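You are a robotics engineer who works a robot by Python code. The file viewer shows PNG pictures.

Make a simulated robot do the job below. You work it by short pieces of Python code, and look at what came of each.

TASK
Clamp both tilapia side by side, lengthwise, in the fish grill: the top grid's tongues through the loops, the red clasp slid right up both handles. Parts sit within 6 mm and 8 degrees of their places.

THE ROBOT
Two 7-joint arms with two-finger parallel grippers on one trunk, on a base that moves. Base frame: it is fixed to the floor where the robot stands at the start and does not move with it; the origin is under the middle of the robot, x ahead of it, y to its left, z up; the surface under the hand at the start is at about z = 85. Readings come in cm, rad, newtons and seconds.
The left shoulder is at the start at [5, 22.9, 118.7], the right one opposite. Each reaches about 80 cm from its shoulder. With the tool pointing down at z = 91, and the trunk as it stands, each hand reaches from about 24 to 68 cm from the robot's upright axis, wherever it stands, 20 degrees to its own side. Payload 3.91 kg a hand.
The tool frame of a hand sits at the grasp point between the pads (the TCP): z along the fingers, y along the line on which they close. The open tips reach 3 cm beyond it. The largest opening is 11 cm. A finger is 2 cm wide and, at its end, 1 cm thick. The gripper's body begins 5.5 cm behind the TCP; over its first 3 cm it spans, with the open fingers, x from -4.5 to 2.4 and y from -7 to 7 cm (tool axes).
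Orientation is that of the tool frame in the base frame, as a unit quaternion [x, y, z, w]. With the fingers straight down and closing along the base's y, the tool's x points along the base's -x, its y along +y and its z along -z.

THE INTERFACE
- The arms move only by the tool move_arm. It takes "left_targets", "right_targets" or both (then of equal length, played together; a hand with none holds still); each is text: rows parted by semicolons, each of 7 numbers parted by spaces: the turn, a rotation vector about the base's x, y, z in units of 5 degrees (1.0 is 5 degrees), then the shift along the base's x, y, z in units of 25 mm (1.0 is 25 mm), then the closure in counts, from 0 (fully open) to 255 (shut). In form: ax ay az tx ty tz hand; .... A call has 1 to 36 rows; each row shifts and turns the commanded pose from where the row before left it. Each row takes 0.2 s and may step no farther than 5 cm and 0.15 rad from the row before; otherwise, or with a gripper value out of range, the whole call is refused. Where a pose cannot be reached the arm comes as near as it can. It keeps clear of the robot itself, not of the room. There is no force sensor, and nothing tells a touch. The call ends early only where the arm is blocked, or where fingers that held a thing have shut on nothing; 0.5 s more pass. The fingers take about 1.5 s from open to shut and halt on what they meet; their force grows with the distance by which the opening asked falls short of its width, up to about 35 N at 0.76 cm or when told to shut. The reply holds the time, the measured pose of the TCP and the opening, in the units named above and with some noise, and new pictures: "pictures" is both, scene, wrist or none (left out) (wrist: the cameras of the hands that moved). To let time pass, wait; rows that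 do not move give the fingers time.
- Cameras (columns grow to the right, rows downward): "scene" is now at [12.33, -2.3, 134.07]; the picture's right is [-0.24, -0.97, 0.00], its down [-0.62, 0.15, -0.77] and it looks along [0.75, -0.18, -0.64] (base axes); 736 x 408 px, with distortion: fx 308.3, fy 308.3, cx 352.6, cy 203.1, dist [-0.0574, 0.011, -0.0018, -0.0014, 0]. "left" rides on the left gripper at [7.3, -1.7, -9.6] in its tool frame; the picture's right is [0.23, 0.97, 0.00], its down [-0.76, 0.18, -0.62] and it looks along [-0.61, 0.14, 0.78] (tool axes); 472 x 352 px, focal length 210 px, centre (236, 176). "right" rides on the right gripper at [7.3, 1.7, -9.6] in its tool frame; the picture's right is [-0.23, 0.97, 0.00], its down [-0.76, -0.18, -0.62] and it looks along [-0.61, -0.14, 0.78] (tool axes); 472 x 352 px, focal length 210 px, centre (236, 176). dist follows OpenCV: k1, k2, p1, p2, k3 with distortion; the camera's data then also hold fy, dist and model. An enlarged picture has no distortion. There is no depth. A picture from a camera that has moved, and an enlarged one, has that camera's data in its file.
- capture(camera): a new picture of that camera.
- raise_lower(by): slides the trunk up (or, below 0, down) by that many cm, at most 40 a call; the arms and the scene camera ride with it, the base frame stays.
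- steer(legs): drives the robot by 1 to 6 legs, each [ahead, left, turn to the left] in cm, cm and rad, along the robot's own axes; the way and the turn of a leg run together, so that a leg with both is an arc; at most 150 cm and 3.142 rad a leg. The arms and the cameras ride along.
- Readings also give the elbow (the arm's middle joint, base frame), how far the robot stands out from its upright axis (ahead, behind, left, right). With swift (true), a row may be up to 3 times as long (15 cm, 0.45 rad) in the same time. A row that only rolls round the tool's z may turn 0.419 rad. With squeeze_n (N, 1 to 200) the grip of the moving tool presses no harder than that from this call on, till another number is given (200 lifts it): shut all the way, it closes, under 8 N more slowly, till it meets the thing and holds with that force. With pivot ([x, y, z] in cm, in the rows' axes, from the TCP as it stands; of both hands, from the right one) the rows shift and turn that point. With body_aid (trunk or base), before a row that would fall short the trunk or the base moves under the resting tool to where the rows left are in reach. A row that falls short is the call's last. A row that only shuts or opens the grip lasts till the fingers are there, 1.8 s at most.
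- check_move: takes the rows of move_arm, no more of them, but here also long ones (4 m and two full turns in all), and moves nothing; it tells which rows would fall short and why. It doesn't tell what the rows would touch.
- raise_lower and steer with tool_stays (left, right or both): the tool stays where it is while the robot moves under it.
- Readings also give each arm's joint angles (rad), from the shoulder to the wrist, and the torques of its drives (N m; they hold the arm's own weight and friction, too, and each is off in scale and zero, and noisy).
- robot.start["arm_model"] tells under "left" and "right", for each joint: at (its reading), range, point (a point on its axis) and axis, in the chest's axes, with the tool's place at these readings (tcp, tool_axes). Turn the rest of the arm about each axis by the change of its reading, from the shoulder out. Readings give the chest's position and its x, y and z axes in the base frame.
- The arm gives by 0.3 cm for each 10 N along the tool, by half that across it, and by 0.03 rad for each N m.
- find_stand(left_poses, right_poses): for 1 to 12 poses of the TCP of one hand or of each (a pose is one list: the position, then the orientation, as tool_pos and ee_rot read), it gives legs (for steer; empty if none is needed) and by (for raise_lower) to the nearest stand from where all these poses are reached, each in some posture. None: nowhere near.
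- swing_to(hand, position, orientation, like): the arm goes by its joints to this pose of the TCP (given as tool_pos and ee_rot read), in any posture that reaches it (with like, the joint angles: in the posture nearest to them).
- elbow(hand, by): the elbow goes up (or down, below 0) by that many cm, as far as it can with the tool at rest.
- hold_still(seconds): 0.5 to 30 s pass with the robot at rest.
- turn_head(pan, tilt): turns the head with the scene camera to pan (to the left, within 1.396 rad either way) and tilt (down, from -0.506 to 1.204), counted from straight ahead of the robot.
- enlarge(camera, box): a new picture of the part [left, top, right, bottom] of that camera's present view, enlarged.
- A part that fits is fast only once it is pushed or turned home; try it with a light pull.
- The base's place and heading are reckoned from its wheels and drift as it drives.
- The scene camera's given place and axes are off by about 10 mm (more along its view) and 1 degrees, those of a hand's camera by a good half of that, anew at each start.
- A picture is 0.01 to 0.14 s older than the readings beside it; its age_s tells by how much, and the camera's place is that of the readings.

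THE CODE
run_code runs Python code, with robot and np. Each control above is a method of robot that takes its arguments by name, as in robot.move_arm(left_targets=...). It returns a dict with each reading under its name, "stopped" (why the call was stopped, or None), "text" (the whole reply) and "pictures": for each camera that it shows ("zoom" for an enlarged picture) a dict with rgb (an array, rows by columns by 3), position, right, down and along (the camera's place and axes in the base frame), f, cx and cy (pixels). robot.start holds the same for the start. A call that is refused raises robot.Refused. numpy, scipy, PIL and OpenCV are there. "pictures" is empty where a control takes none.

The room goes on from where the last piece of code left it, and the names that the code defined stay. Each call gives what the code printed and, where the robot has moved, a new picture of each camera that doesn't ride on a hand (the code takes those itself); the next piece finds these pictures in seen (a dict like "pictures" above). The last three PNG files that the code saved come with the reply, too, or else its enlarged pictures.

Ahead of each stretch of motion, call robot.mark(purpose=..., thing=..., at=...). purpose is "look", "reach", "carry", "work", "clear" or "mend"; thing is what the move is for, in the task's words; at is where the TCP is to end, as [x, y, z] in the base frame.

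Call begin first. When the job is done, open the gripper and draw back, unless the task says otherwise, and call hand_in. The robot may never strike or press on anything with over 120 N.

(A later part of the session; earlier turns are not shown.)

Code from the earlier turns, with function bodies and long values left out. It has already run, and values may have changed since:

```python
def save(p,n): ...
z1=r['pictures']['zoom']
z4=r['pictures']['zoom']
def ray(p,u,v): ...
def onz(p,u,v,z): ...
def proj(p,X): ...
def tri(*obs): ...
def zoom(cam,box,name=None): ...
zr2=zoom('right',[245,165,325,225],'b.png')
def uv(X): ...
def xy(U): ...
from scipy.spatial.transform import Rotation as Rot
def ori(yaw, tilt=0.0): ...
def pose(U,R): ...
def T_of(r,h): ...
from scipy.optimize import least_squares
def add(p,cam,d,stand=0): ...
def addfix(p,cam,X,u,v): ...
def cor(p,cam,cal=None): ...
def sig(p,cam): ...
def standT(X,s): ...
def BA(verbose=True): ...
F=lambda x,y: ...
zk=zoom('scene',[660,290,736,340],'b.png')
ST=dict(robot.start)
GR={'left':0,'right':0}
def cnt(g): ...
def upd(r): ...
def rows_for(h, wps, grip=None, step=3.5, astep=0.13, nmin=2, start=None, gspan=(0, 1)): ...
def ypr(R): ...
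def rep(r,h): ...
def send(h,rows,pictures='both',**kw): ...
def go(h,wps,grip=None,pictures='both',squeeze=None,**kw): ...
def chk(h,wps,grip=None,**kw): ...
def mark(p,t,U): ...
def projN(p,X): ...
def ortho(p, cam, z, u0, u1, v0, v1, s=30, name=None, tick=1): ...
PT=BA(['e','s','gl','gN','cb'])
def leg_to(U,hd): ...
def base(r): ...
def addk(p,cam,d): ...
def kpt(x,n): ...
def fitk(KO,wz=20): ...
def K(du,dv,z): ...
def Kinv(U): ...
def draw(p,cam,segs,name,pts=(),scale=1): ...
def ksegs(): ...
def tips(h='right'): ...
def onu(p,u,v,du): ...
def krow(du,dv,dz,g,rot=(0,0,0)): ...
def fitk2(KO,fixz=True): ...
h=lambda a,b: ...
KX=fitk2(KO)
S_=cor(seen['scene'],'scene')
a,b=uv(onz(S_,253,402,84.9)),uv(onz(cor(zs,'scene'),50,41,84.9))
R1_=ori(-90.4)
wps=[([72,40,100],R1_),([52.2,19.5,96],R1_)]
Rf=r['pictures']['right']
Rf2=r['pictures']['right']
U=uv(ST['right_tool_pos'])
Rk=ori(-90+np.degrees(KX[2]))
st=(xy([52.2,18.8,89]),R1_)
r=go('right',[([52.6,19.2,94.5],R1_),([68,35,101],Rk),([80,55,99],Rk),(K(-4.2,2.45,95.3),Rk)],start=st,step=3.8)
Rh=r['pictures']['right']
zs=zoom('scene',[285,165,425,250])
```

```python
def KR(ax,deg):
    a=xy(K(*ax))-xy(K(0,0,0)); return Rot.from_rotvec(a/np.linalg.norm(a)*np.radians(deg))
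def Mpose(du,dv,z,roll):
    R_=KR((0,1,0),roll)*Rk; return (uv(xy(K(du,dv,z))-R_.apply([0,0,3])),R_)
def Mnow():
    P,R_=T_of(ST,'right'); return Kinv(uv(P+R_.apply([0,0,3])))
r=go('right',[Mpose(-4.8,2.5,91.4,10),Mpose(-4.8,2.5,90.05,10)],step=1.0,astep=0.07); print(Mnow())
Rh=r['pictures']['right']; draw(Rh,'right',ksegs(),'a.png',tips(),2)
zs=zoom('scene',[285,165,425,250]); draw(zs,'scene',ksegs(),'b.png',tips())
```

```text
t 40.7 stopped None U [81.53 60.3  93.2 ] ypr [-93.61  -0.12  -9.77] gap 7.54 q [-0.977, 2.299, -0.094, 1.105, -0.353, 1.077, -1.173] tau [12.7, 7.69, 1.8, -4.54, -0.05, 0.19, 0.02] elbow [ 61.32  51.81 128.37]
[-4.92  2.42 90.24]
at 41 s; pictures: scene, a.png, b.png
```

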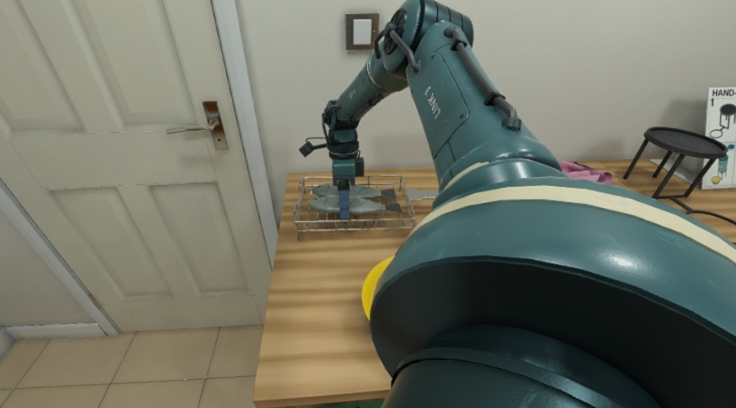

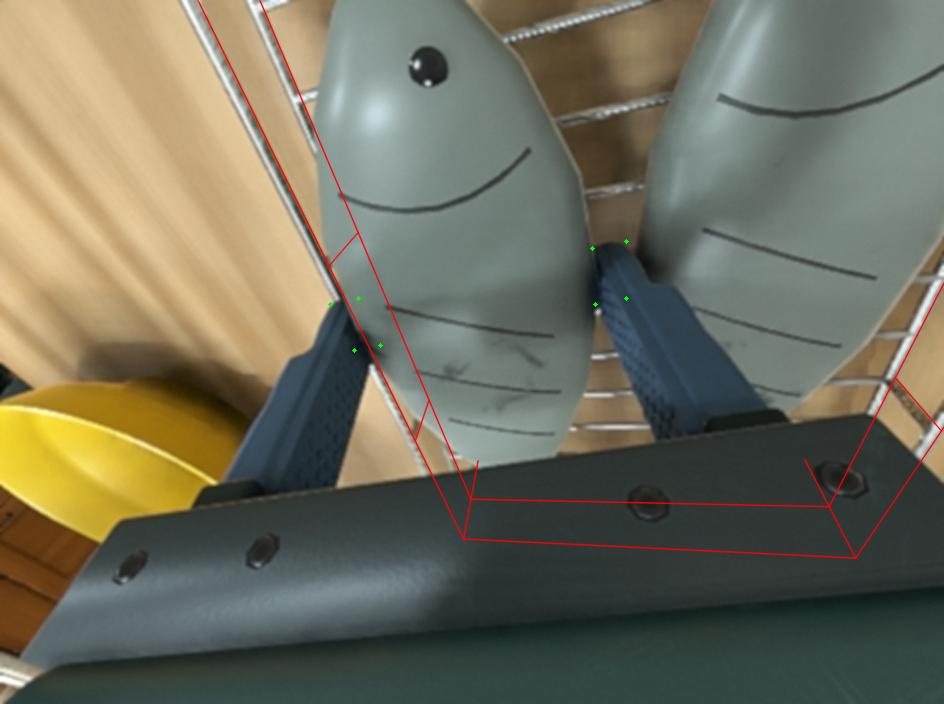

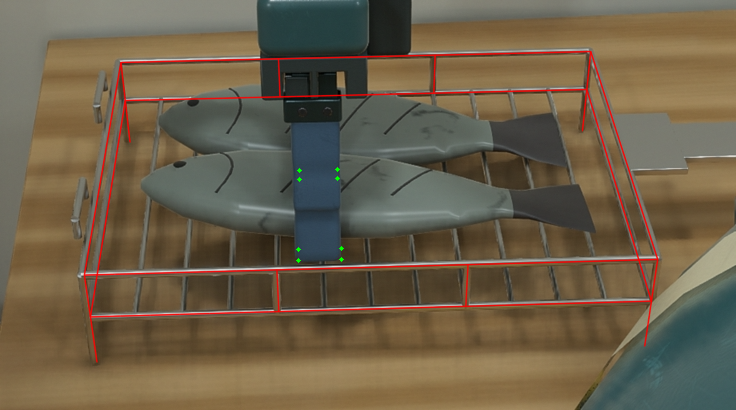

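```python
r=go('right',[Mpose(-4.25,2.45,89.95,9.5),Mpose(-4.4,2.45,88.6,5)],step=0.6,astep=0.05); print(Mnow())
Rh=r['pictures']['right']; draw(Rh,'right',ksegs(),'a.png',tips(),2)
zs=zoom('scene',[285,165,425,250]); draw(zs,'scene',ksegs(),'b.png',tips())
```

```text
t 41.9 stopped None U [81.87 60.29 91.52] ypr [-93.28   0.14  -4.67] gap 7.54 q [-0.969, 2.307, -0.12, 1.178, -0.391, 0.929, -1.141] tau [11.49, 7.66, 1.87, -4.11, 0.04, 0.4, -0.02] elbow [ 61.12  51.5  128.74]
[-4.32  2.41 88.53]
at 42 s; pictures: scene, a.png, b.png
```

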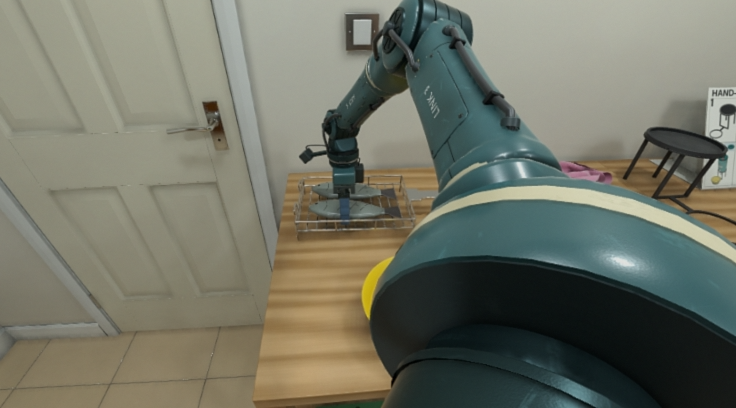

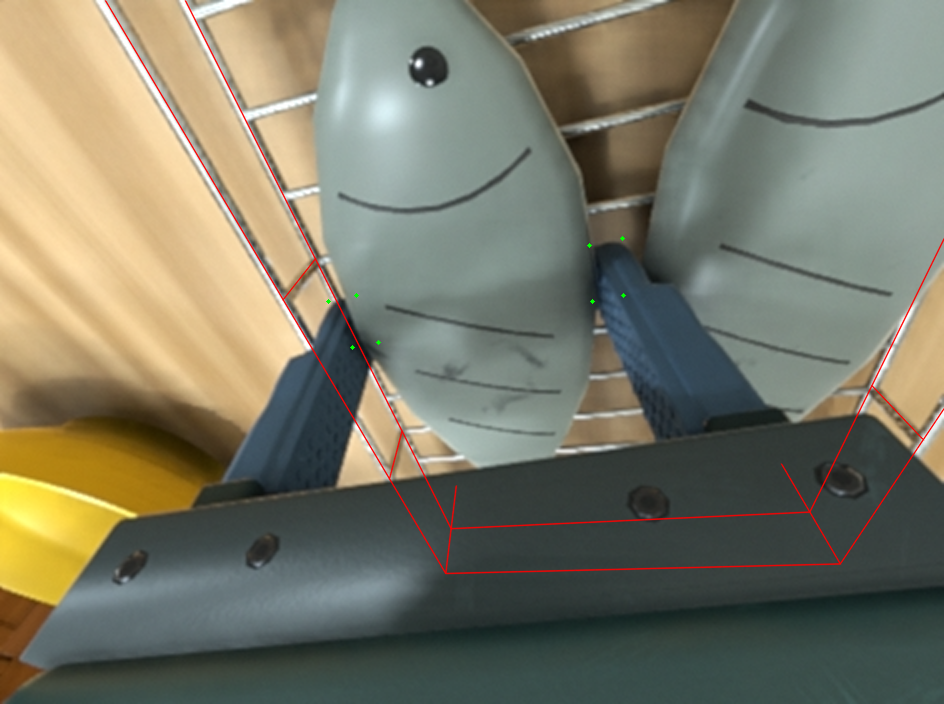

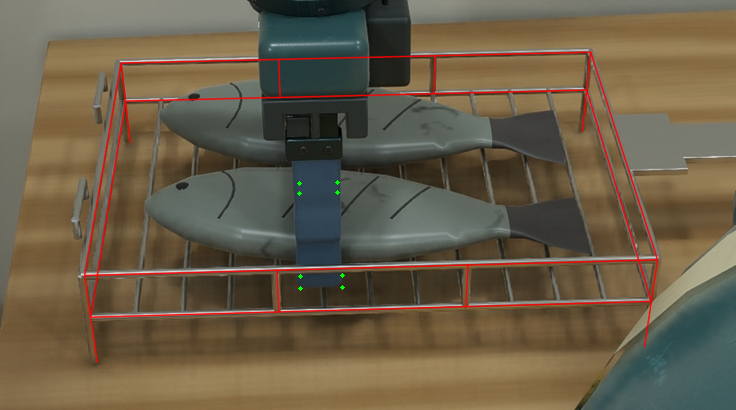

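```python
mark('clear','tilapia',K(-3.6,2.45,99))
g=cnt(8.0)
r=send('right',[krow(0,0,0,g)]*3,pictures='none'); print(Mnow())
if ST['right_finger_gap']>7.85:
    P,R_=T_of(ST,'right')
    r=go('right',[(uv(P-R_.apply([0,0,3.5])),R_),(K(-3.6,2.45,99),Rk)],step=2.2); Rq=r['pictures']['right']; draw(Rq,'right',ksegs(),'a.png',(),2)
    ortho(Rq,'right',89.3,74,98,42,72,s=32,name='c.png')
zs=zoom('scene',[285,165,425,250]); draw(zs,'scene',ksegs(),'b.png')
```

```text
t 42.9 stopped None U [81.86 60.37 91.59] ypr [-93.12   0.15  -5.25] gap 7.9 q [-0.97, 2.307, -0.117, 1.175, -0.387, 0.937, -1.143] tau [10.32, 6.79, 1.61, -3.88, -0.01, -0.05, -0.05] elbow [ 61.38  51.89 128.56]
[-4.36  2.49 88.6 ]
t 44.3 stopped None U [82.27 60.48 98.92] ypr [-93.6    0.22   0.13] gap 7.93 q [-0.712, 2.367, -0.246, 1.29, -0.456, 0.949, -1.072] tau [10.68, 8.88, 1.95, -4.68, -0.1, 0.12, -0.1] elbow [ 58.92  50.79 133.98]
at 44 s; pictures: scene, a.png, c.png, b.png
```

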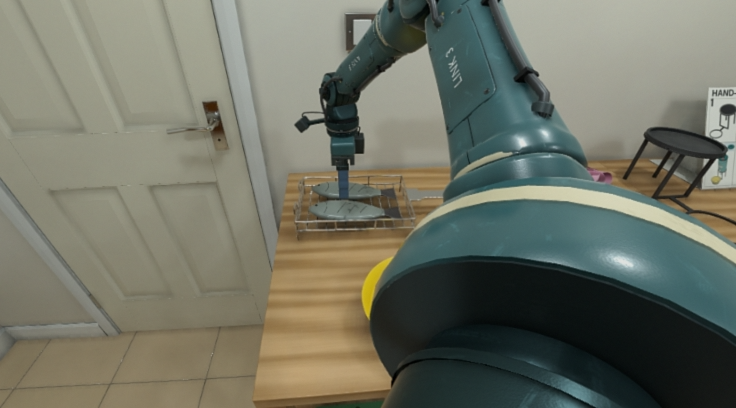

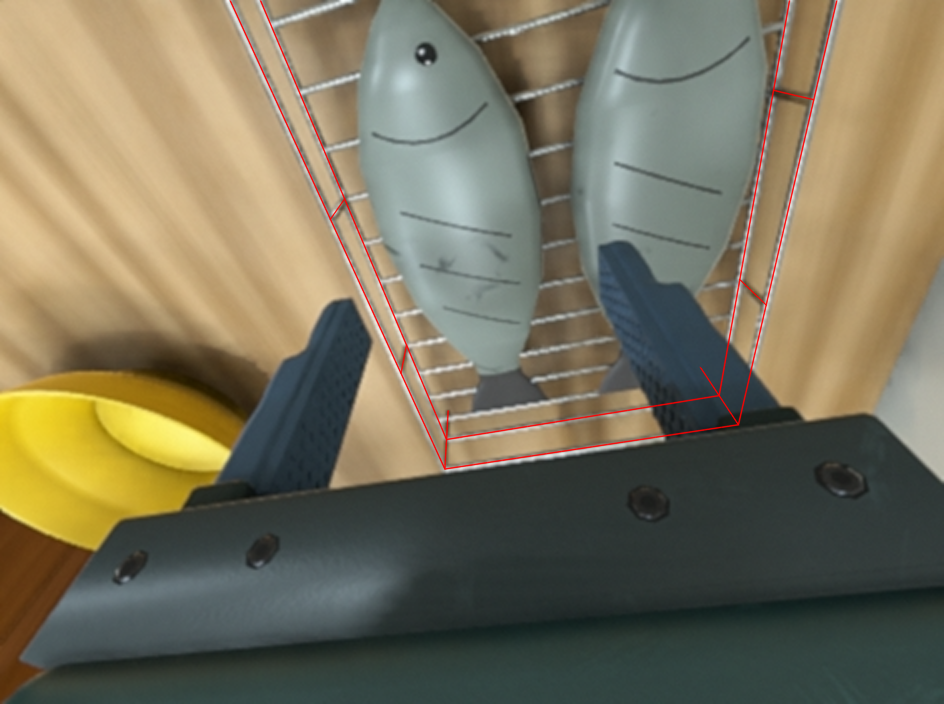

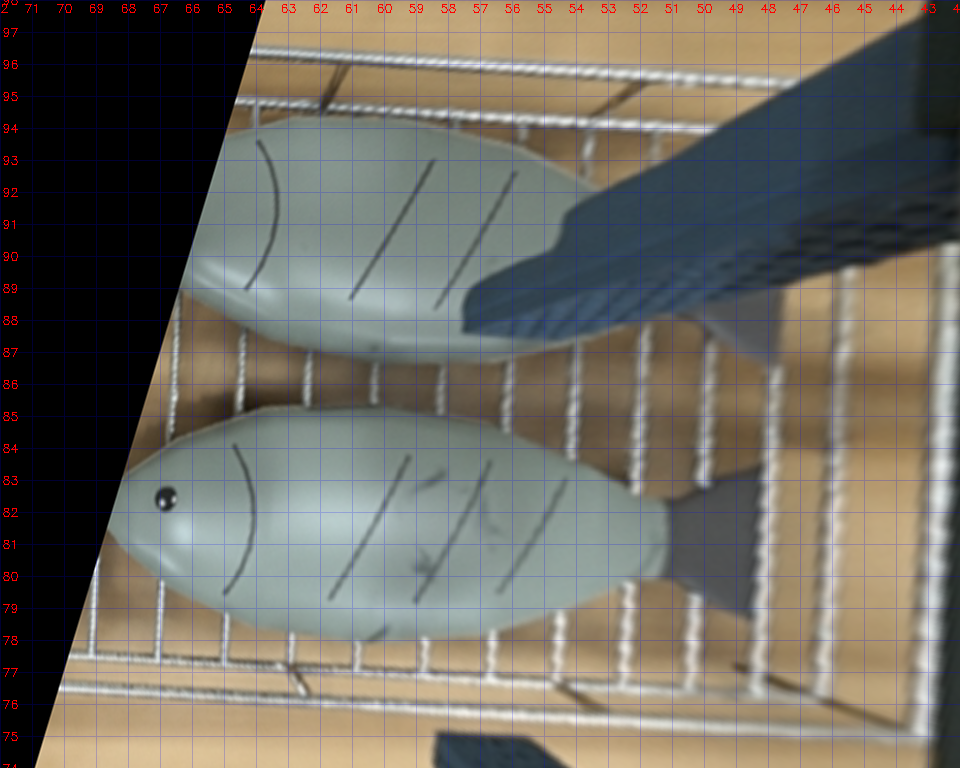

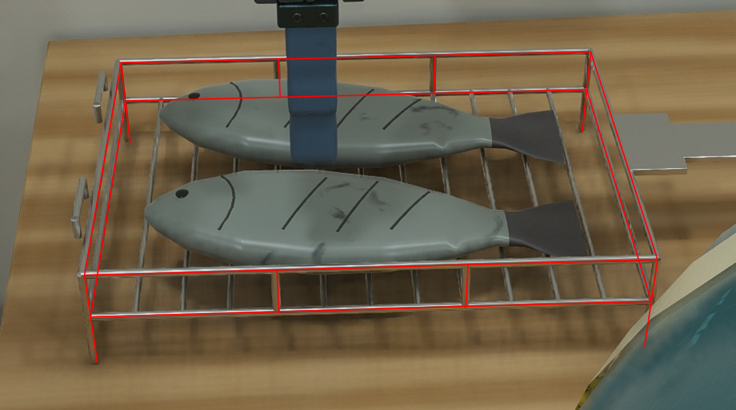

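```python
zl_a=zoom('scene',[280,172,350,242],'a.png'); KX1=KX.copy(); zs_last=zs
for n,(u,v) in dict(fT_root_far=(597,148),fT_root_near=(607,171),fT_end_far=(626,155),fT_end_near=(629,166),nT_root_far=(632,239),nT_root_near=(642,266),nT_end_far=(665,247),nT_end_near=(669,260),gFR=(586,121),gNR=(653,300)).items(): print(n,uv(onz(cor(z1,'scene'),u,v,85.85)))
for n,a,b,c in [('knob top NL',(444,256),(168,170),(372,161)),('knob top NR',(499,258),(127,168),(466,228)),('knob top FL',(447,218),(166,197),(405,124)),('knob top FR',(502,221),(124,195),(506,190))]:
    X,e=tri((cor(z4,'scene'),*a),(cor(zr2,'right'),*b),(cor(zk,'scene'),*c)); print(n,uv(X),e)
mark('reach','top grid',[68.7,3.2,91])
lg=leg_to([11.3,51],34); print(lg)
r=robot.steer(legs=[lg]); upd(r); base(r); rep(r,'right')
r=robot.turn_head(pan=-0.68,tilt=0.62); upd(r); S3=r['pictures']['scene']
Rw=robot.capture(camera='right')['pictures']['right']; save(Rw,'b.png')
```

```text
fT_root_far [ 74.69 -24.88  85.85]
fT_root_near [ 71.99 -24.97  85.85]
fT_end_far [ 73.99 -26.83  85.85]
fT_end_near [ 72.7  -26.72  85.85]
nT_root_far [ 64.78 -24.9   85.85]
nT_root_near [ 62.2  -24.88  85.85]
nT_end_far [ 64.15 -26.9   85.85]
nT_end_near [ 62.91 -26.81  85.85]
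gFR [ 78.05 -24.82  85.85]
gNR [ 59.15 -24.75  85.85]
knob top NL [68.37  4.19 89.19] [0.1, 0.03, 0.08]
knob top NR [68.69  2.53 88.88] [0.03, 0.01, 0.03]
knob top FL [69.51  4.24 89.68] [0.02, 0.02, 0.02]
knob top FR [69.81  2.53 89.41] [0.03, 0.03, 0.03]
[-7.45, -8.96, -0.3017]
base [11.54 50.69] 34.100114043176134 chest [ 11.52  50.7  118.79] out [52.5, 29.5, 44.8, 63.1] stopped None
t 46.1 stopped None U [79.15 27.37 98.98] ypr [-111.07   -0.05    0.15] gap 7.93 q [-0.709, 2.361, -0.246, 1.29, -0.456, 0.946, -1.075] tau [10.26, 9.63, 2.02, -4.47, -0.05, 0.06, -0.03] elbow [ 54.11  25.06 133.94]
at 47 s; pictures: scene, a.png, b.png
```

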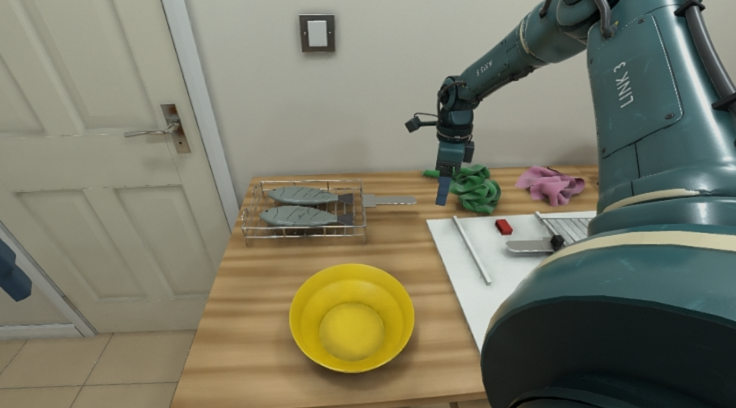

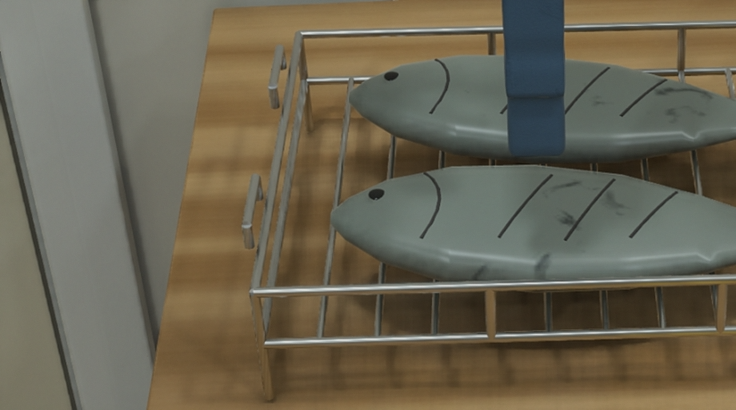

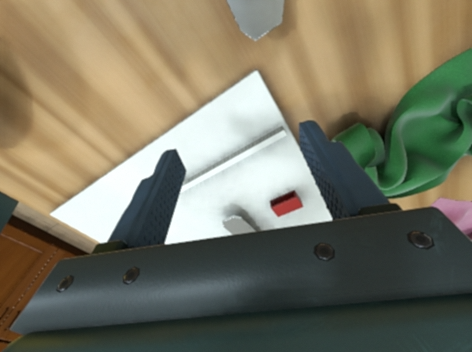

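```python
zm1=zoom('scene',[232,175,355,252],'a.png')
zm2=zoom('scene',[305,175,428,252],'b.png')
zm3=zoom('scene',[470,200,593,268],'c.png')
```

```text
at 47 s; pictures: a.png, b.png, c.png
```

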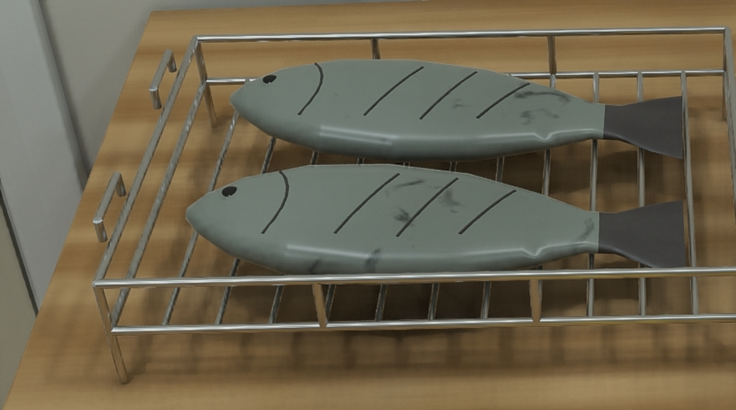

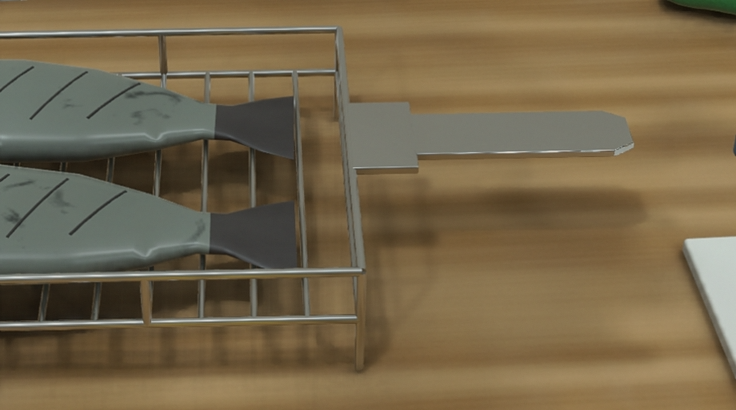

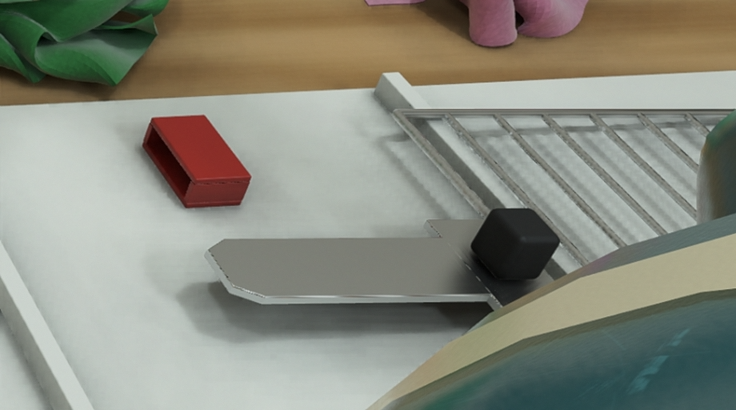

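```python
zm4=zoom('scene',[230,176,280,232],'a.png')
zw1=zoom('right',[210,0,300,67],'b.png')
zw2=zoom('right',[210,165,320,247],'c.png')
```

```text
at 47 s; pictures: a.png, b.png, c.png
```

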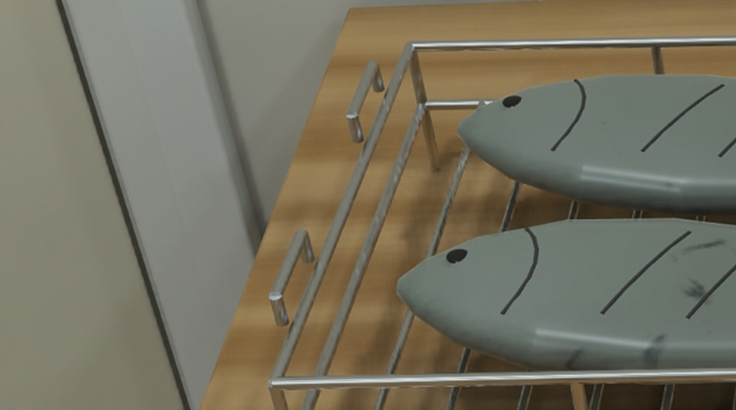

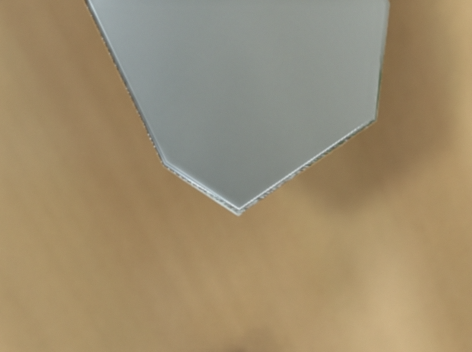

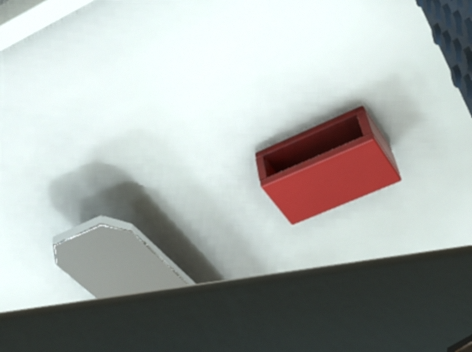

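```python
KO=[]
addk(zm1,'scene',dict(ktNL=(97,284),ktFL=(196,39),ktFR=(728,31),kmNL=(110,331),kmFL=(204,82),kfNL=(125,381),kfFL=(214,125),kmNl=(324,325),ktNl=(316,280)))
addk(zm2,'scene',dict(ktNR=(362,272),kmNR=(360,319),kfNR=(359,369),ktFR=(339,31),kmFR=(339,73)))
KX=fitk2(KO); KX2=KX.copy()
def kray(p,cam,u,v,kx):
    global KX
    sv=KX; KX=kx; o,d=ray(cor(p,cam),u,v); a=Kinv(uv(o)); b=Kinv(uv(o+d))-a; KX=sv; return a,b
def trir(rs):
    A=np.zeros((3,3));b=np.zeros(3)
    for o,d in rs: M=np.eye(3)-np.outer(d,d);A+=M;b+=M@o
    X=np.linalg.solve(A,b); return X,[round(float(np.linalg.norm(np.cross(X-o,d))),2) for o,d in rs]
LP={'nn_top':((247,225),(275,295)),'nn_bot':((250,246),(283,322)),'nf_top':((256,179),(302,234)),'nf_bot':((260,197),(309,260)),'fn_top':((273,86),(352,116)),'fn_bot':((276,106),(358,139)),'ff_top':((280,49),(373,65)),'ff_bot':((283,67),(379,89))}
for n,(a,b) in LP.items():
    r1=kray(zl_a,'scene',*a,KX1); r2=kray(zm4,'scene',*b,KX2); X,e=trir([r1,r2]); o,d=r2
    print(n,X,e,[o+d*(dv-o[1])/d[1] for dv in (14.0,14.2)])
for n,a,b in [('tipN',(238,208),(634,143)),('tipF',(375,116),(625,119)),('tapN',(166,161),(614,151))]:
    X,e=tri((cor(zw1,'right'),*a),(cor(zm2,'scene'),*b)); print(n,Kinv(uv(X)),uv(X),e)
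for n,a,b in [('cNL',(262,186),(191,180)),('cNR',(293,225),(251,177)),('cFR',(401,179),(204,115)),('cFL',(373,138),(152,118)),('cbNL',(256,153),(185,207)),('cbFL',(362,106),(142,146)),('hN',(54,246),(222,279)),('hF',(103,223),(209,251))]:
    X,e=tri((cor(zw2,'right'),*a),(cor(zm3,'scene'),*b)); print(n,uv(X),e, uv(PT[n]) if n in PT else '')
print('knob top',uv(onz(cor(zm3,'scene'),526,223,89.55)),'gFL',uv(onz(cor(zm3,'scene'),396,112,87.3)),uv(PT['gFL']))
```

```text
[85.75 57.74 -0.06 18.93 26.88 87.85 90.42 84.92] yaw -3.3651096656648956 rms 0.6334147324317775 max 1.517404141568606
nn_top [-6.43 14.06 91.4 ] [0.02, 0.02] [array([-6.55, 14.  , 91.52]), array([-6.09, 14.2 , 91.16])]
nn_bot [-6.34 14.08 90.27] [0.01, 0.01] [array([-6.51, 14.  , 90.42]), array([-6.05, 14.2 , 90.05])]
nf_top [-3.18 14.07 91.29] [0.03, 0.03] [array([-3.35, 14.  , 91.46]), array([-2.86, 14.2 , 91.09])]
nf_bot [-3.39 13.97 90.46] [0.02, 0.02] [array([-3.33, 14.  , 90.4 ]), array([-2.84, 14.2 , 90.02])]
fn_top [ 3.55 14.06 91.38] [0.02, 0.02] [array([ 3.39, 14.  , 91.46]), array([ 3.94, 14.2 , 91.09])]
fn_bot [ 3.53 14.03 90.38] [0.02, 0.02] [array([ 3.44, 14.  , 90.46]), array([ 3.99, 14.2 , 90.08])]
ff_top [ 6.81 14.09 91.31] [0.03, 0.03] [array([ 6.57, 14.  , 91.49]), array([ 7.14, 14.2 , 91.13])]
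ff_bot [ 6.74 14.04 90.36] [0.0, 0.0] [array([ 6.63, 14.  , 90.44]), array([ 7.2 , 14.2 , 90.06])]
tipN [ -0.84 -26.5   90.5 ] [83.36 31.33 90.5 ] [0.0, 0.0]
tipF [  1.14 -26.5   90.45] [85.34 31.22 90.45] [0.02, 0.02]
tapN [ -1.4  -25.52  90.48] [82.85 32.34 90.48] [0.04, 0.04]
cNL [74.88 12.27 87.19] [0.12, 0.12] [74.96 12.73 87.1 ]
cNR [74.82  9.79 87.15] [0.05, 0.05] [75.04 10.37 87.01]
cFR [78.84  9.79 87.16] [0.02, 0.02] [78.81 10.41 87.2 ]
cFL [78.85 12.1  87.17] [0.03, 0.03] [78.81 12.75 87.2 ]
cbNL [74.87 12.14 85.62] [0.04, 0.04] [74.81 12.73 85.68]
cbFL [78.84 12.1  85.62] [0.05, 0.05] 
hN [68.18 14.76 88.3 ] [0.11, 0.11] [67.91 14.97 88.08]
hF [69.94 14.35 87.96] [0.03, 0.03] [69.61 14.92 88.23]
knob top [68.77  2.96 89.55] gFL [78.13  1.6  87.3 ] [77.89  2.12 87.45]
at 47 s; pictures: none, as the robot has not moved
```

```python
def TR(ax,deg): return Rot.from_rotvec(xy(ax)/np.linalg.norm(ax)*np.radians(deg))
Rg=TR((1,0,0),3.1)*ori(179.7)
print(uv(Rg.apply([0,0,-1])))
wps=[([72,10,99],TR((1,0,0),2)*ori(197)),([68.8,2.55,95.5],Rg)]
Rend=ori(-3.4)
chk('right',wps+[([68.8,2.85,90.8],Rg)])
def longrows(wps,h='right'):
    P,R_=T_of(ST,h); out=[]
    for U,Rn in wps:
        X=xy(U); out.append(' '.join('%.3f'%x for x in list(np.degrees((Rn*R_.inv()).as_rotvec())/5)+list((X-P)/2.5))+' %d'%GR[h]); P,R_=X,Rn
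    return '; '.join(out)
print(robot.check_move(right_targets=longrows(wps+[([68.8,2.85,90.8],Rg),([68,5,102],ori(180)),([62,22,104],ori(225)),([62,28,104],ori(270)),([72,35,103],ori(320)),(K(0,-17.5,97),Rend),(K(0,-15,94.2),Rend)]))['text'])
r=go('right',wps,grip=cnt(4.5)); Rn=r['pictures']['right']; save(Rn,'a.png')
zn1=zoom('right',[150,40,330,174],'b.png')
zn2=zoom('scene',[490,195,613,263],'c.png')
```

```text
[ 0.   -0.05  1.  ]
12 rows: every row is in reach
right hand would fall short: row 9 (row 9: joint 1, 2 at its end (1 is at the shoulder); short by 2.0 cm and 0.0 rad; another posture of the arm reaches the last pose; with body_aid the robot looks for a place from which the rows are in reach)
t 50.6 stopped None U [68.95  2.65 95.4 ] ypr [179.93   0.05  -3.24] gap 4.54 q [-0.309, 2.103, -1.005, 1.22, -0.18, 0.909, -0.579] tau [3.58, 15.23, 1.18, -4.63, -0.09, 0.14, 0.0] elbow [ 48.22  14.71 131.9 ]
at 51 s; pictures: scene, a.png, b.png, c.png
```

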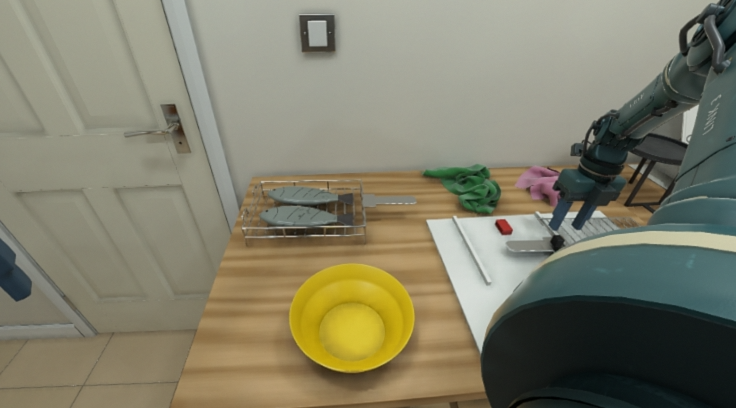

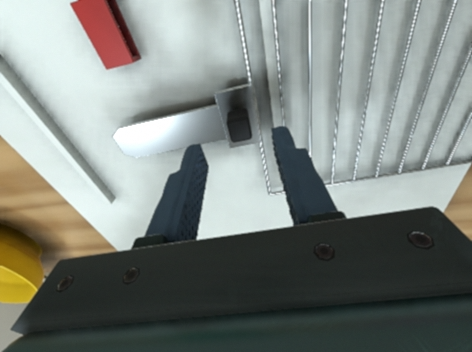

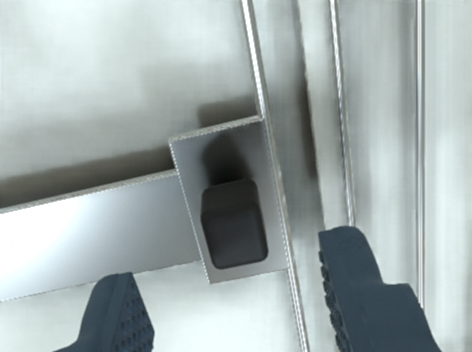

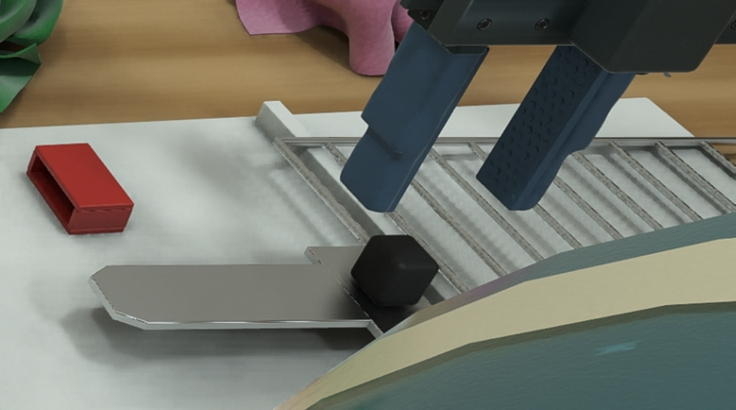

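```python
Hn=cor(zn1,'right'); Sn=cor(zn2,'scene')
X,e=tri((Hn,171,141),(Sn,307,247)); print('plate far-left',uv(X),e)
for n,(u,v,z) in dict(plFL=(171,141,87.62),plNL=(210,283,87.62),plFR=(262,120,87.47),plNR=(288,268,87.47),ktop=(236,240,89.55),kFL=(203,216,89.5),kFR=(261,207,89.4),kNL=(213,269,89.5),kNR=(269,260,89.4)).items(): print(n,uv(onz(Hn,u,v,z)))
print('knob top',[uv(x) if i==0 else x for i,x in enumerate(tri((Hn,236,240),(Sn,403,251)))])
zn3=zoom('right',[60,0,180,90],'b.png')
r=robot.elbow(hand='right',by=-14); upd(r); rep(r,'right')
print(robot.check_move(right_targets=longrows([([68.8,2.85,90.8],Rg),([68,5,102],ori(180)),([62,22,104],ori(225)),([62,28,104],ori(270)),([72,35,103],ori(320)),(K(0,-17.5,97),Rend),(K(0,-15,94.2),Rend)]))['text'])
Rn2=robot.capture(camera='right')['pictures']['right']
ortho(Rn2,'right',87.55,57,81,-12,18,s=32,name='a.png');
```

```text
plate far-left [71.16  4.59 87.59] [0.1, 0.1]
plFL [71.09  4.51 87.62]
plNL [66.11  4.58 87.62]
plFR [71.05  1.77 87.47]
plNR [66.07  1.81 87.47]
ktop [68.49  3.03 89.55]
kFL [69.4  3.8 89.5]
kFR [69.28  2.14 89.4 ]
kNL [67.66  3.94 89.5 ]
kNR [67.56  2.22 89.4 ]
knob top [array([68.6 ,  3.1 , 89.63]), [0.1, 0.1]]
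t 53.7 stopped None U [68.9   2.65 95.38] ypr [179.93   0.05  -3.24] gap 4.54 q [1.524, 1.868, -1.695, 1.222, -1.443, 1.419, -0.066] tau [0.76, 0.85, 5.73, -0.61, 0.07, -0.04, -0.05] elbow [ 39.47   5.54 118.85]
every row is in reach
at 54 s; pictures: scene, b.png, a.png
```

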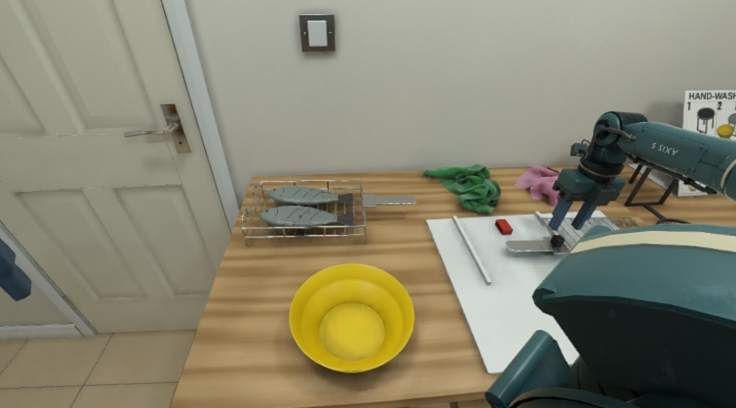

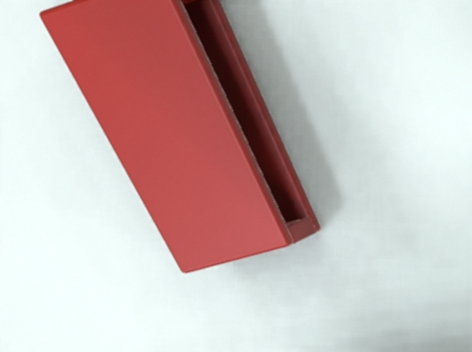

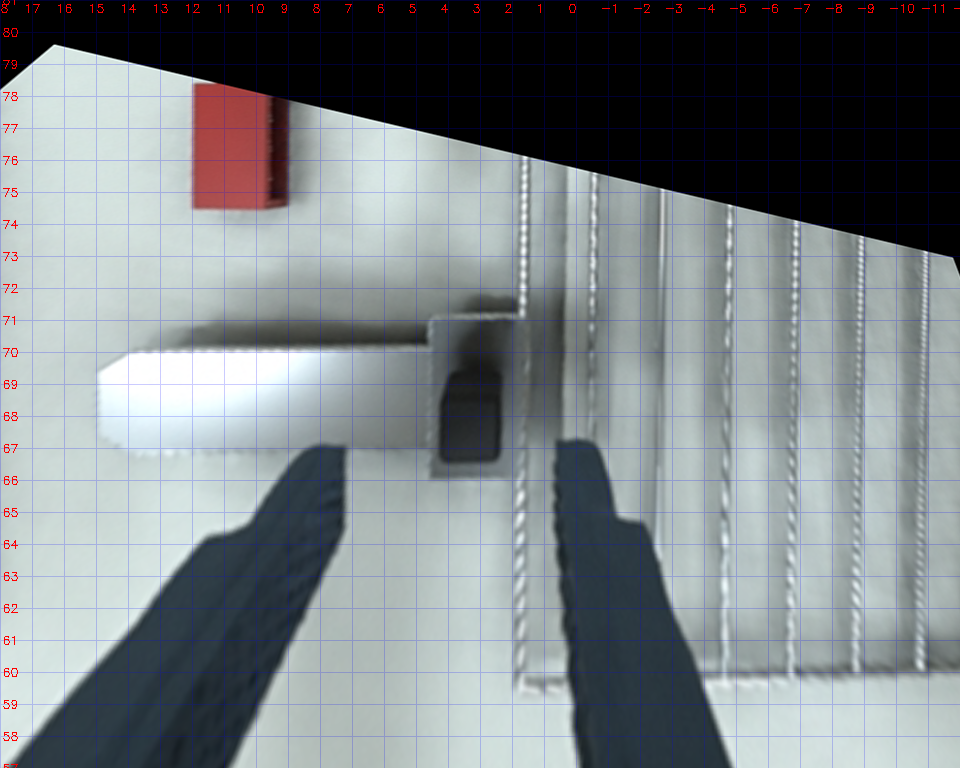

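```python
Rg=TR((1,0,0),3.1)*ori(179.6)
r=go('right',[([68.6,2.98,90.8],Rg)],step=2.0,pictures='wrist'); Rn3=r['pictures']['right']; save(Rn3,'a.png')
r=send('right',['0 0 0 0 0 0 255'],pictures='wrist',squeeze_n=35); Rn4=r['pictures']['right']; save(Rn4,'b.png'); GG=T_of(r,'right')
if 1.3<ST['right_finger_gap']<2.2:
    mark('carry','top grid',K(0,-15,94.2))
    r=go('right',[([68.5,3.3,95],Rg),([68,5,99],ori(180))],step=2.2); Rn5=r['pictures']['right']; save(Rn5,'c.png')
```

```text
t 54.9 stopped None U [68.63  3.04 90.75] ypr [179.93   0.05  -3.24] gap 4.54 q [1.494, 1.84, -1.831, 1.208, -1.37, 1.272, -0.079] tau [1.09, 1.4, 5.2, -1.11, 0.01, -0.03, -0.08] elbow [ 40.21   5.98 118.01]
t 55.7 stopped None U [68.62  3.03 90.79] ypr [179.58  -0.07  -3.15] gap 1.76 q [1.492, 1.84, -1.827, 1.21, -1.374, 1.272, -0.072] tau [2.08, 0.68, 5.04, -1.02, 0.08, 0.01, -0.06] elbow [ 40.07   5.67 118.38]
t 57.3 stopped None U [68.12  4.9  99.01] ypr [179.81   0.24  -0.08] gap 1.76 q [1.541, 1.913, -1.58, 1.388, -1.553, 1.539, 0.068] tau [1.58, 0.48, 6.18, -0.13, -0.25, 0.02, -0.06] elbow [ 38.23   5.18 118.95]
at 57 s; pictures: scene, a.png, b.png, c.png
```

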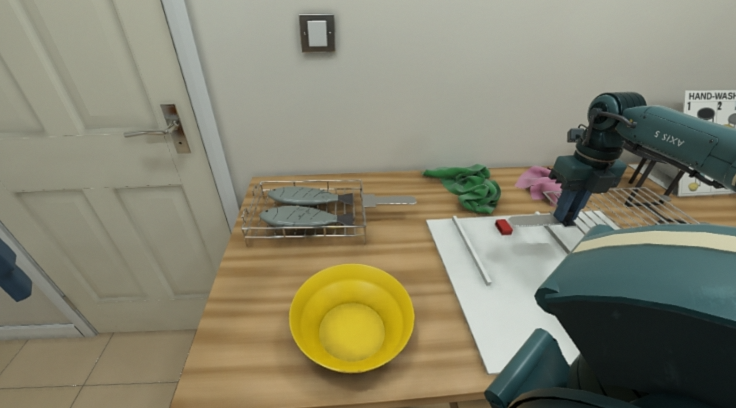

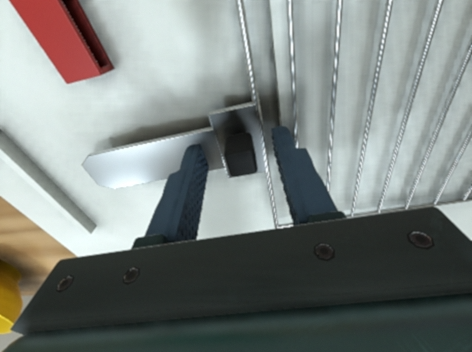

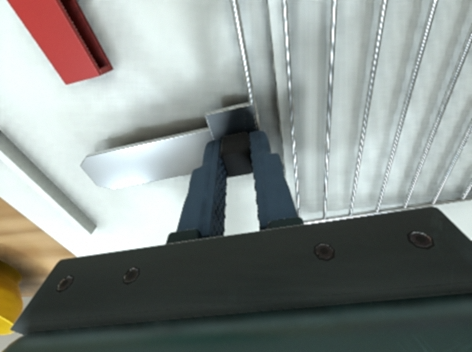

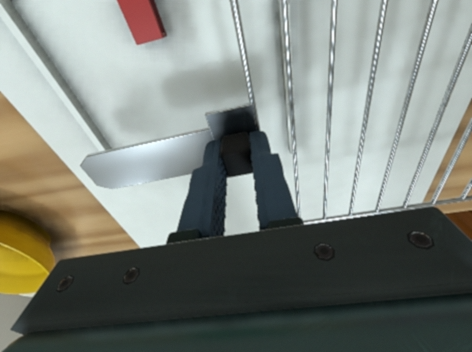

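```python
Rend=ori(np.degrees(KX[2]))
wps=[([65.5,14,101.5],ori(205)),([65,26,101.5],ori(262)),([74,35,100.5],ori(320)),(K(0,-17.5,96.5),Rend)]
chk('right',wps)
r=go('right',wps); Rt=r['pictures']['right']; save(Rt,'a.png'); print(Kinv(uv(ST['right_tool_pos'])))
zt1=zoom('scene',[228,165,351,242],'b.png')
zt2=zoom('scene',[315,165,438,242],'c.png')
```

```text
25 rows: every row is in reach
t 63.0 stopped None U [84.67 40.52 96.47] ypr [-3.56  0.02 -0.11] gap 1.76 q [1.485, 0.927, -1.531, 0.902, -1.595, 1.518, -2.515] tau [14.72, 0.48, 5.34, 0.12, 0.17, -0.13, -0.05] elbow [ 58.27  26.13 116.96]
[ -0.07 -17.25  96.47]
at 63 s; pictures: scene, a.png, b.png, c.png
```

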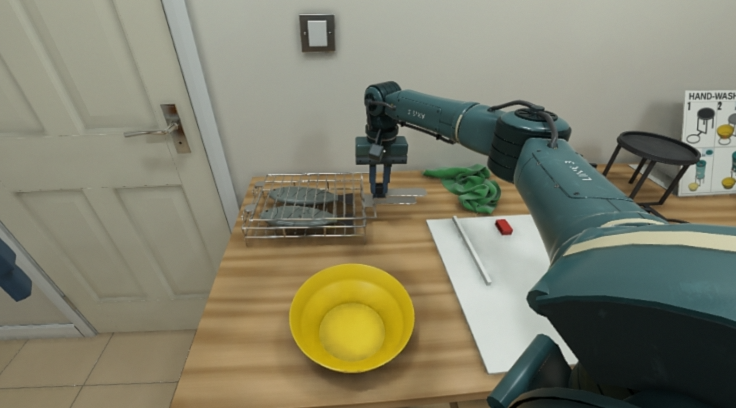

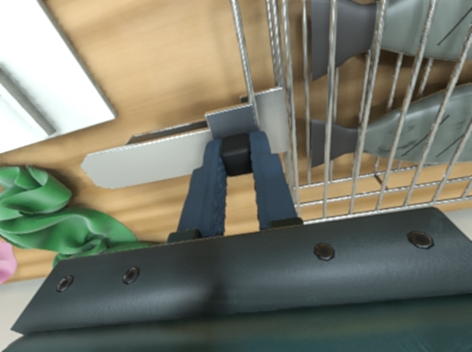

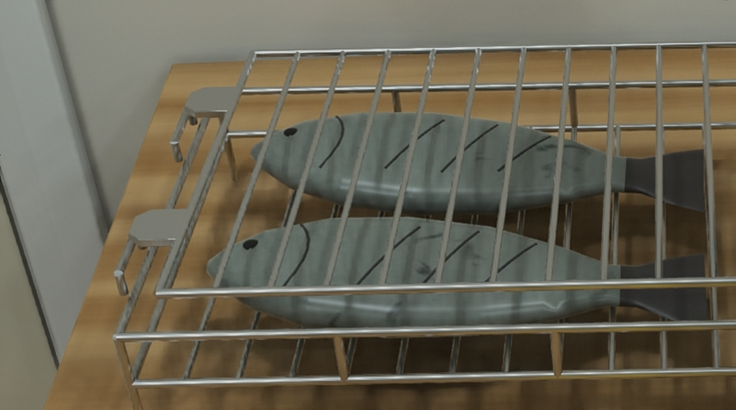

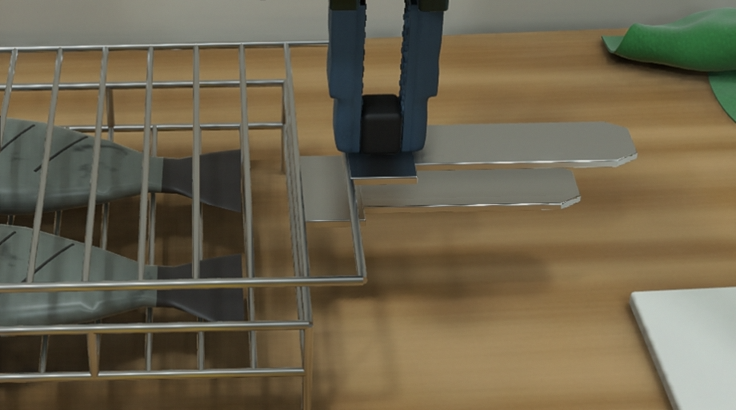

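```python
zt3=zoom('right',[280,110,472,253],'a.png')
zt4=zoom('right',[70,70,270,219],'b.png')
zt5=zoom('right',[210,0,472,195],'c.png')
```

```text
at 63 s; pictures: a.png, b.png, c.png
```

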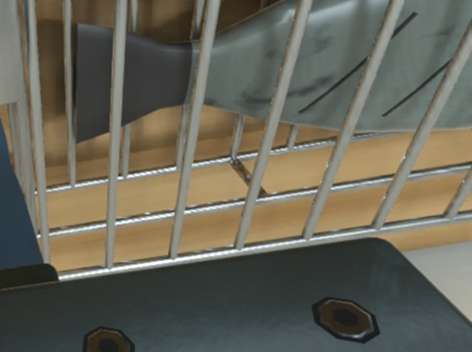

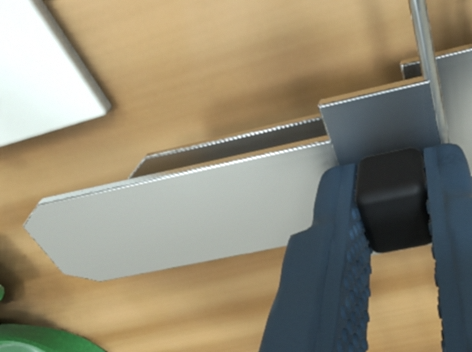

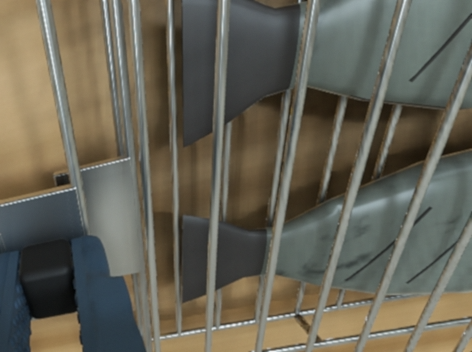

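```python
W2,L2=KX[3]/2,KX[4]/2
def gbar(k,side): return np.array([side*W2,-L2+k*L2/6,0])
def GT(x,p): return Rot.from_rotvec(x[3:6]).apply(p)+x[:3]
def KW(X): return xy(K(*X))
def fitg(pts,lines,x0):
    def res(x):
        out=[]
        for p,c,X,u,v in pts: out+=list((proj(cor(p,c),KW(GT(x,X)))-[u,v])/sig(p,c))
        for p,c,k,u,v in lines:
            a=proj(cor(p,c),KW(GT(x,gbar(k,-0.7)))); b=proj(cor(p,c),KW(GT(x,gbar(k,1)))); n=np.array([b[1]-a[1],a[0]-b[0]]); out.append(n@([u,v]-a)/np.linalg.norm(n)/sig(p,c))
        return np.array(out)
    s=least_squares(res,x0); x=s.x; print('grid',x[:3],np.degrees(x[3:]),'res',s.fun)
    for n,X in dict(tongN=(-5,L2+2,0),tongF=(5,L2+2,0),knob=(0,-L2-1.5,0),tip=(0,-26.5,0)).items(): print(n,GT(x,np.array(X)))
    return x
sp=[(zt1,'scene',gbar(12,-1),159,293),(zt1,'scene',gbar(12,1),253,54),(zt2,'scene',gbar(0,-1),363,281),(zt2,'scene',gbar(1,1),288,44),(zt2,'scene',np.array([-2.5,-L2-3,0.15]),417,176)]
hp=[(zt3,'right',gbar(k,1),u,v) for k,u,v in [(2,109,270),(3,173,260),(4,238,250),(5,305,240),(6,376,228),(7,449,218)]]+[(zt4,'right',np.array([-2.5,-L2-3,0.15]),322,107),(zt4,'right',np.array([-1,-26.5,0.15]),24,227),(zt4,'right',np.array([1,-26.5,0.15]),65,273)]
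hl=[(zt5,'right',k,u,v) for k,u,v in [(0,44,2),(0,84,233),(1,134,2),(2,223,2),(3,314,2),(4,404,2)]]
x0=np.array([0,-2.3,93,0,0,0.])
GX=fitg(sp+hp,hl,x0); fitg(hp,hl,x0); fitg(sp,[],x0)
print('basket by hand cam',[Kinv(uv(onz(cor(p,'right'),u,v,z))) for p,u,v,z in [(zt3,234,159,KX[5]),(zt3,257,200,KX[6]),(zt4,403,66,KX[6]+0.15),(zt5,130,160,KX[6]+0.15),(zt5,140,273,KX[6]+0.15)]])
draw(zt1,'scene',ksegs(),'a.png')
```

```text
grid [ 0.06 -2.18 92.8 ] [-0.02  0.08 -0.01] res [ 0.97 -1.21  0.31 -1.89 -0.81 -1.25 -1.98 -0.83 -0.51 -0.14  1.37 -1.47
  0.41 -0.83  0.58 -0.5   0.96 -0.5  -0.3   1.15 -1.11  0.43 -1.96  0.69
 -0.28 -0.97 -0.4   0.77 -0.16 -2.67  0.06 -0.6   0.85  1.38]
tongN [-4.93 13.26 92.8 ]
tongF [ 5.07 13.26 92.79]
knob [  0.06 -17.12  92.81]
tip [  0.06 -28.68  92.81]
grid [ 0.07 -2.18 92.84] [ 0.09  0.22 -0.  ] res [ 1.17 -1.48  0.23 -0.75  0.43 -0.34  0.89 -0.25 -0.28  1.48 -0.96  0.85
 -2.16  1.11 -0.01 -1.   -0.12  0.6   0.11 -2.49  0.14 -0.76  0.41  0.64]
tongN [-4.93 13.25 92.88]
tongF [ 5.07 13.25 92.84]
knob [  0.07 -17.12  92.81]
tip [  0.07 -28.68  92.8 ]
grid [-0.3  -2.22 92.94] [-0.34  0.38 -0.24] res [-0.24  0.27  0.55 -0.29 -0.12 -0.48 -0.86  0.01  0.66  0.47]
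tongN [-5.23 13.24 92.88]
tongF [ 4.77 13.19 92.81]
knob [ -0.36 -17.16  93.03]
tip [ -0.41 -28.72  93.1 ]
basket by hand cam [array([ 9.78, -4.34, 87.85]), array([ 9.73, -4.77, 90.42]), array([ -2.22, -16.4 ,  90.57]), array([ -2.17, -13.53,  90.57]), array([  2.93, -13.56,  90.57])]
at 63 s; pictures: a.png
```

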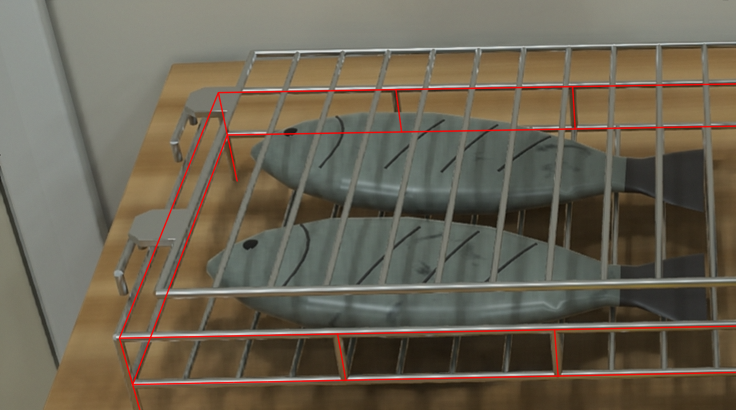

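```python
S_=cor(zt1,'scene')
print([Kinv(uv(onz(S_,u,v,93.03))) for u,v in [(130,232),(138,217),(186,107),(192,95),(140,240),(153,210),(195,112),(206,88)]])
P,R_=T_of(ST,'right'); TONG=R_.inv().apply(KW([-0.23,13.25,92.85])-P); RL=R_   # RL: hand orientation with the grid level
def Tpose(du,dv,z,tilt,yaw=0):
    Rr=KR((0,0,1),yaw)*KR((1,0,0),-tilt)*RL; return (uv(KW([du,dv,z])-Rr.apply(TONG)),Rr)
def Tnow():
    P,R_=T_of(ST,'right'); return Kinv(uv(P+R_.apply(TONG))),Kinv(uv(P))
r=go('right',[Tpose(0,13.2,91.25,1.5)],step=0.7,astep=0.02); print(Tnow())
zu1=zoom('scene',[228,165,351,242],'a.png')
zu2=zoom('scene',[232,178,290,228],'b.png')
zu3=zoom('right',[70,40,400,230],'c.png')
```

```text
[array([-5.69, 13.41, 93.03]), array([-4.64, 13.34, 93.03]), array([ 4.02, 13.29, 93.03]), array([ 5.07, 13.25, 93.03]), array([-6.26, 12.84, 93.03]), array([-4.15, 12.82, 93.03]), array([ 3.57, 12.77, 93.03]), array([ 5.68, 12.72, 93.03])]
t 64.9 stopped None U [84.76 40.56 95.63] ypr [-3.45 -0.15 -1.08] gap 1.76 q [1.475, 0.915, -1.538, 0.89, -1.604, 1.513, -2.513] tau [15.55, 1.74, 5.05, -0.06, 0.12, 0.02, -0.07] elbow [ 58.44  26.36 116.71]
(array([-0.22, 13.23, 91.5 ]), array([  0.01, -17.21,  95.63]))
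at 65 s; pictures: scene, a.png, b.png, c.png
```

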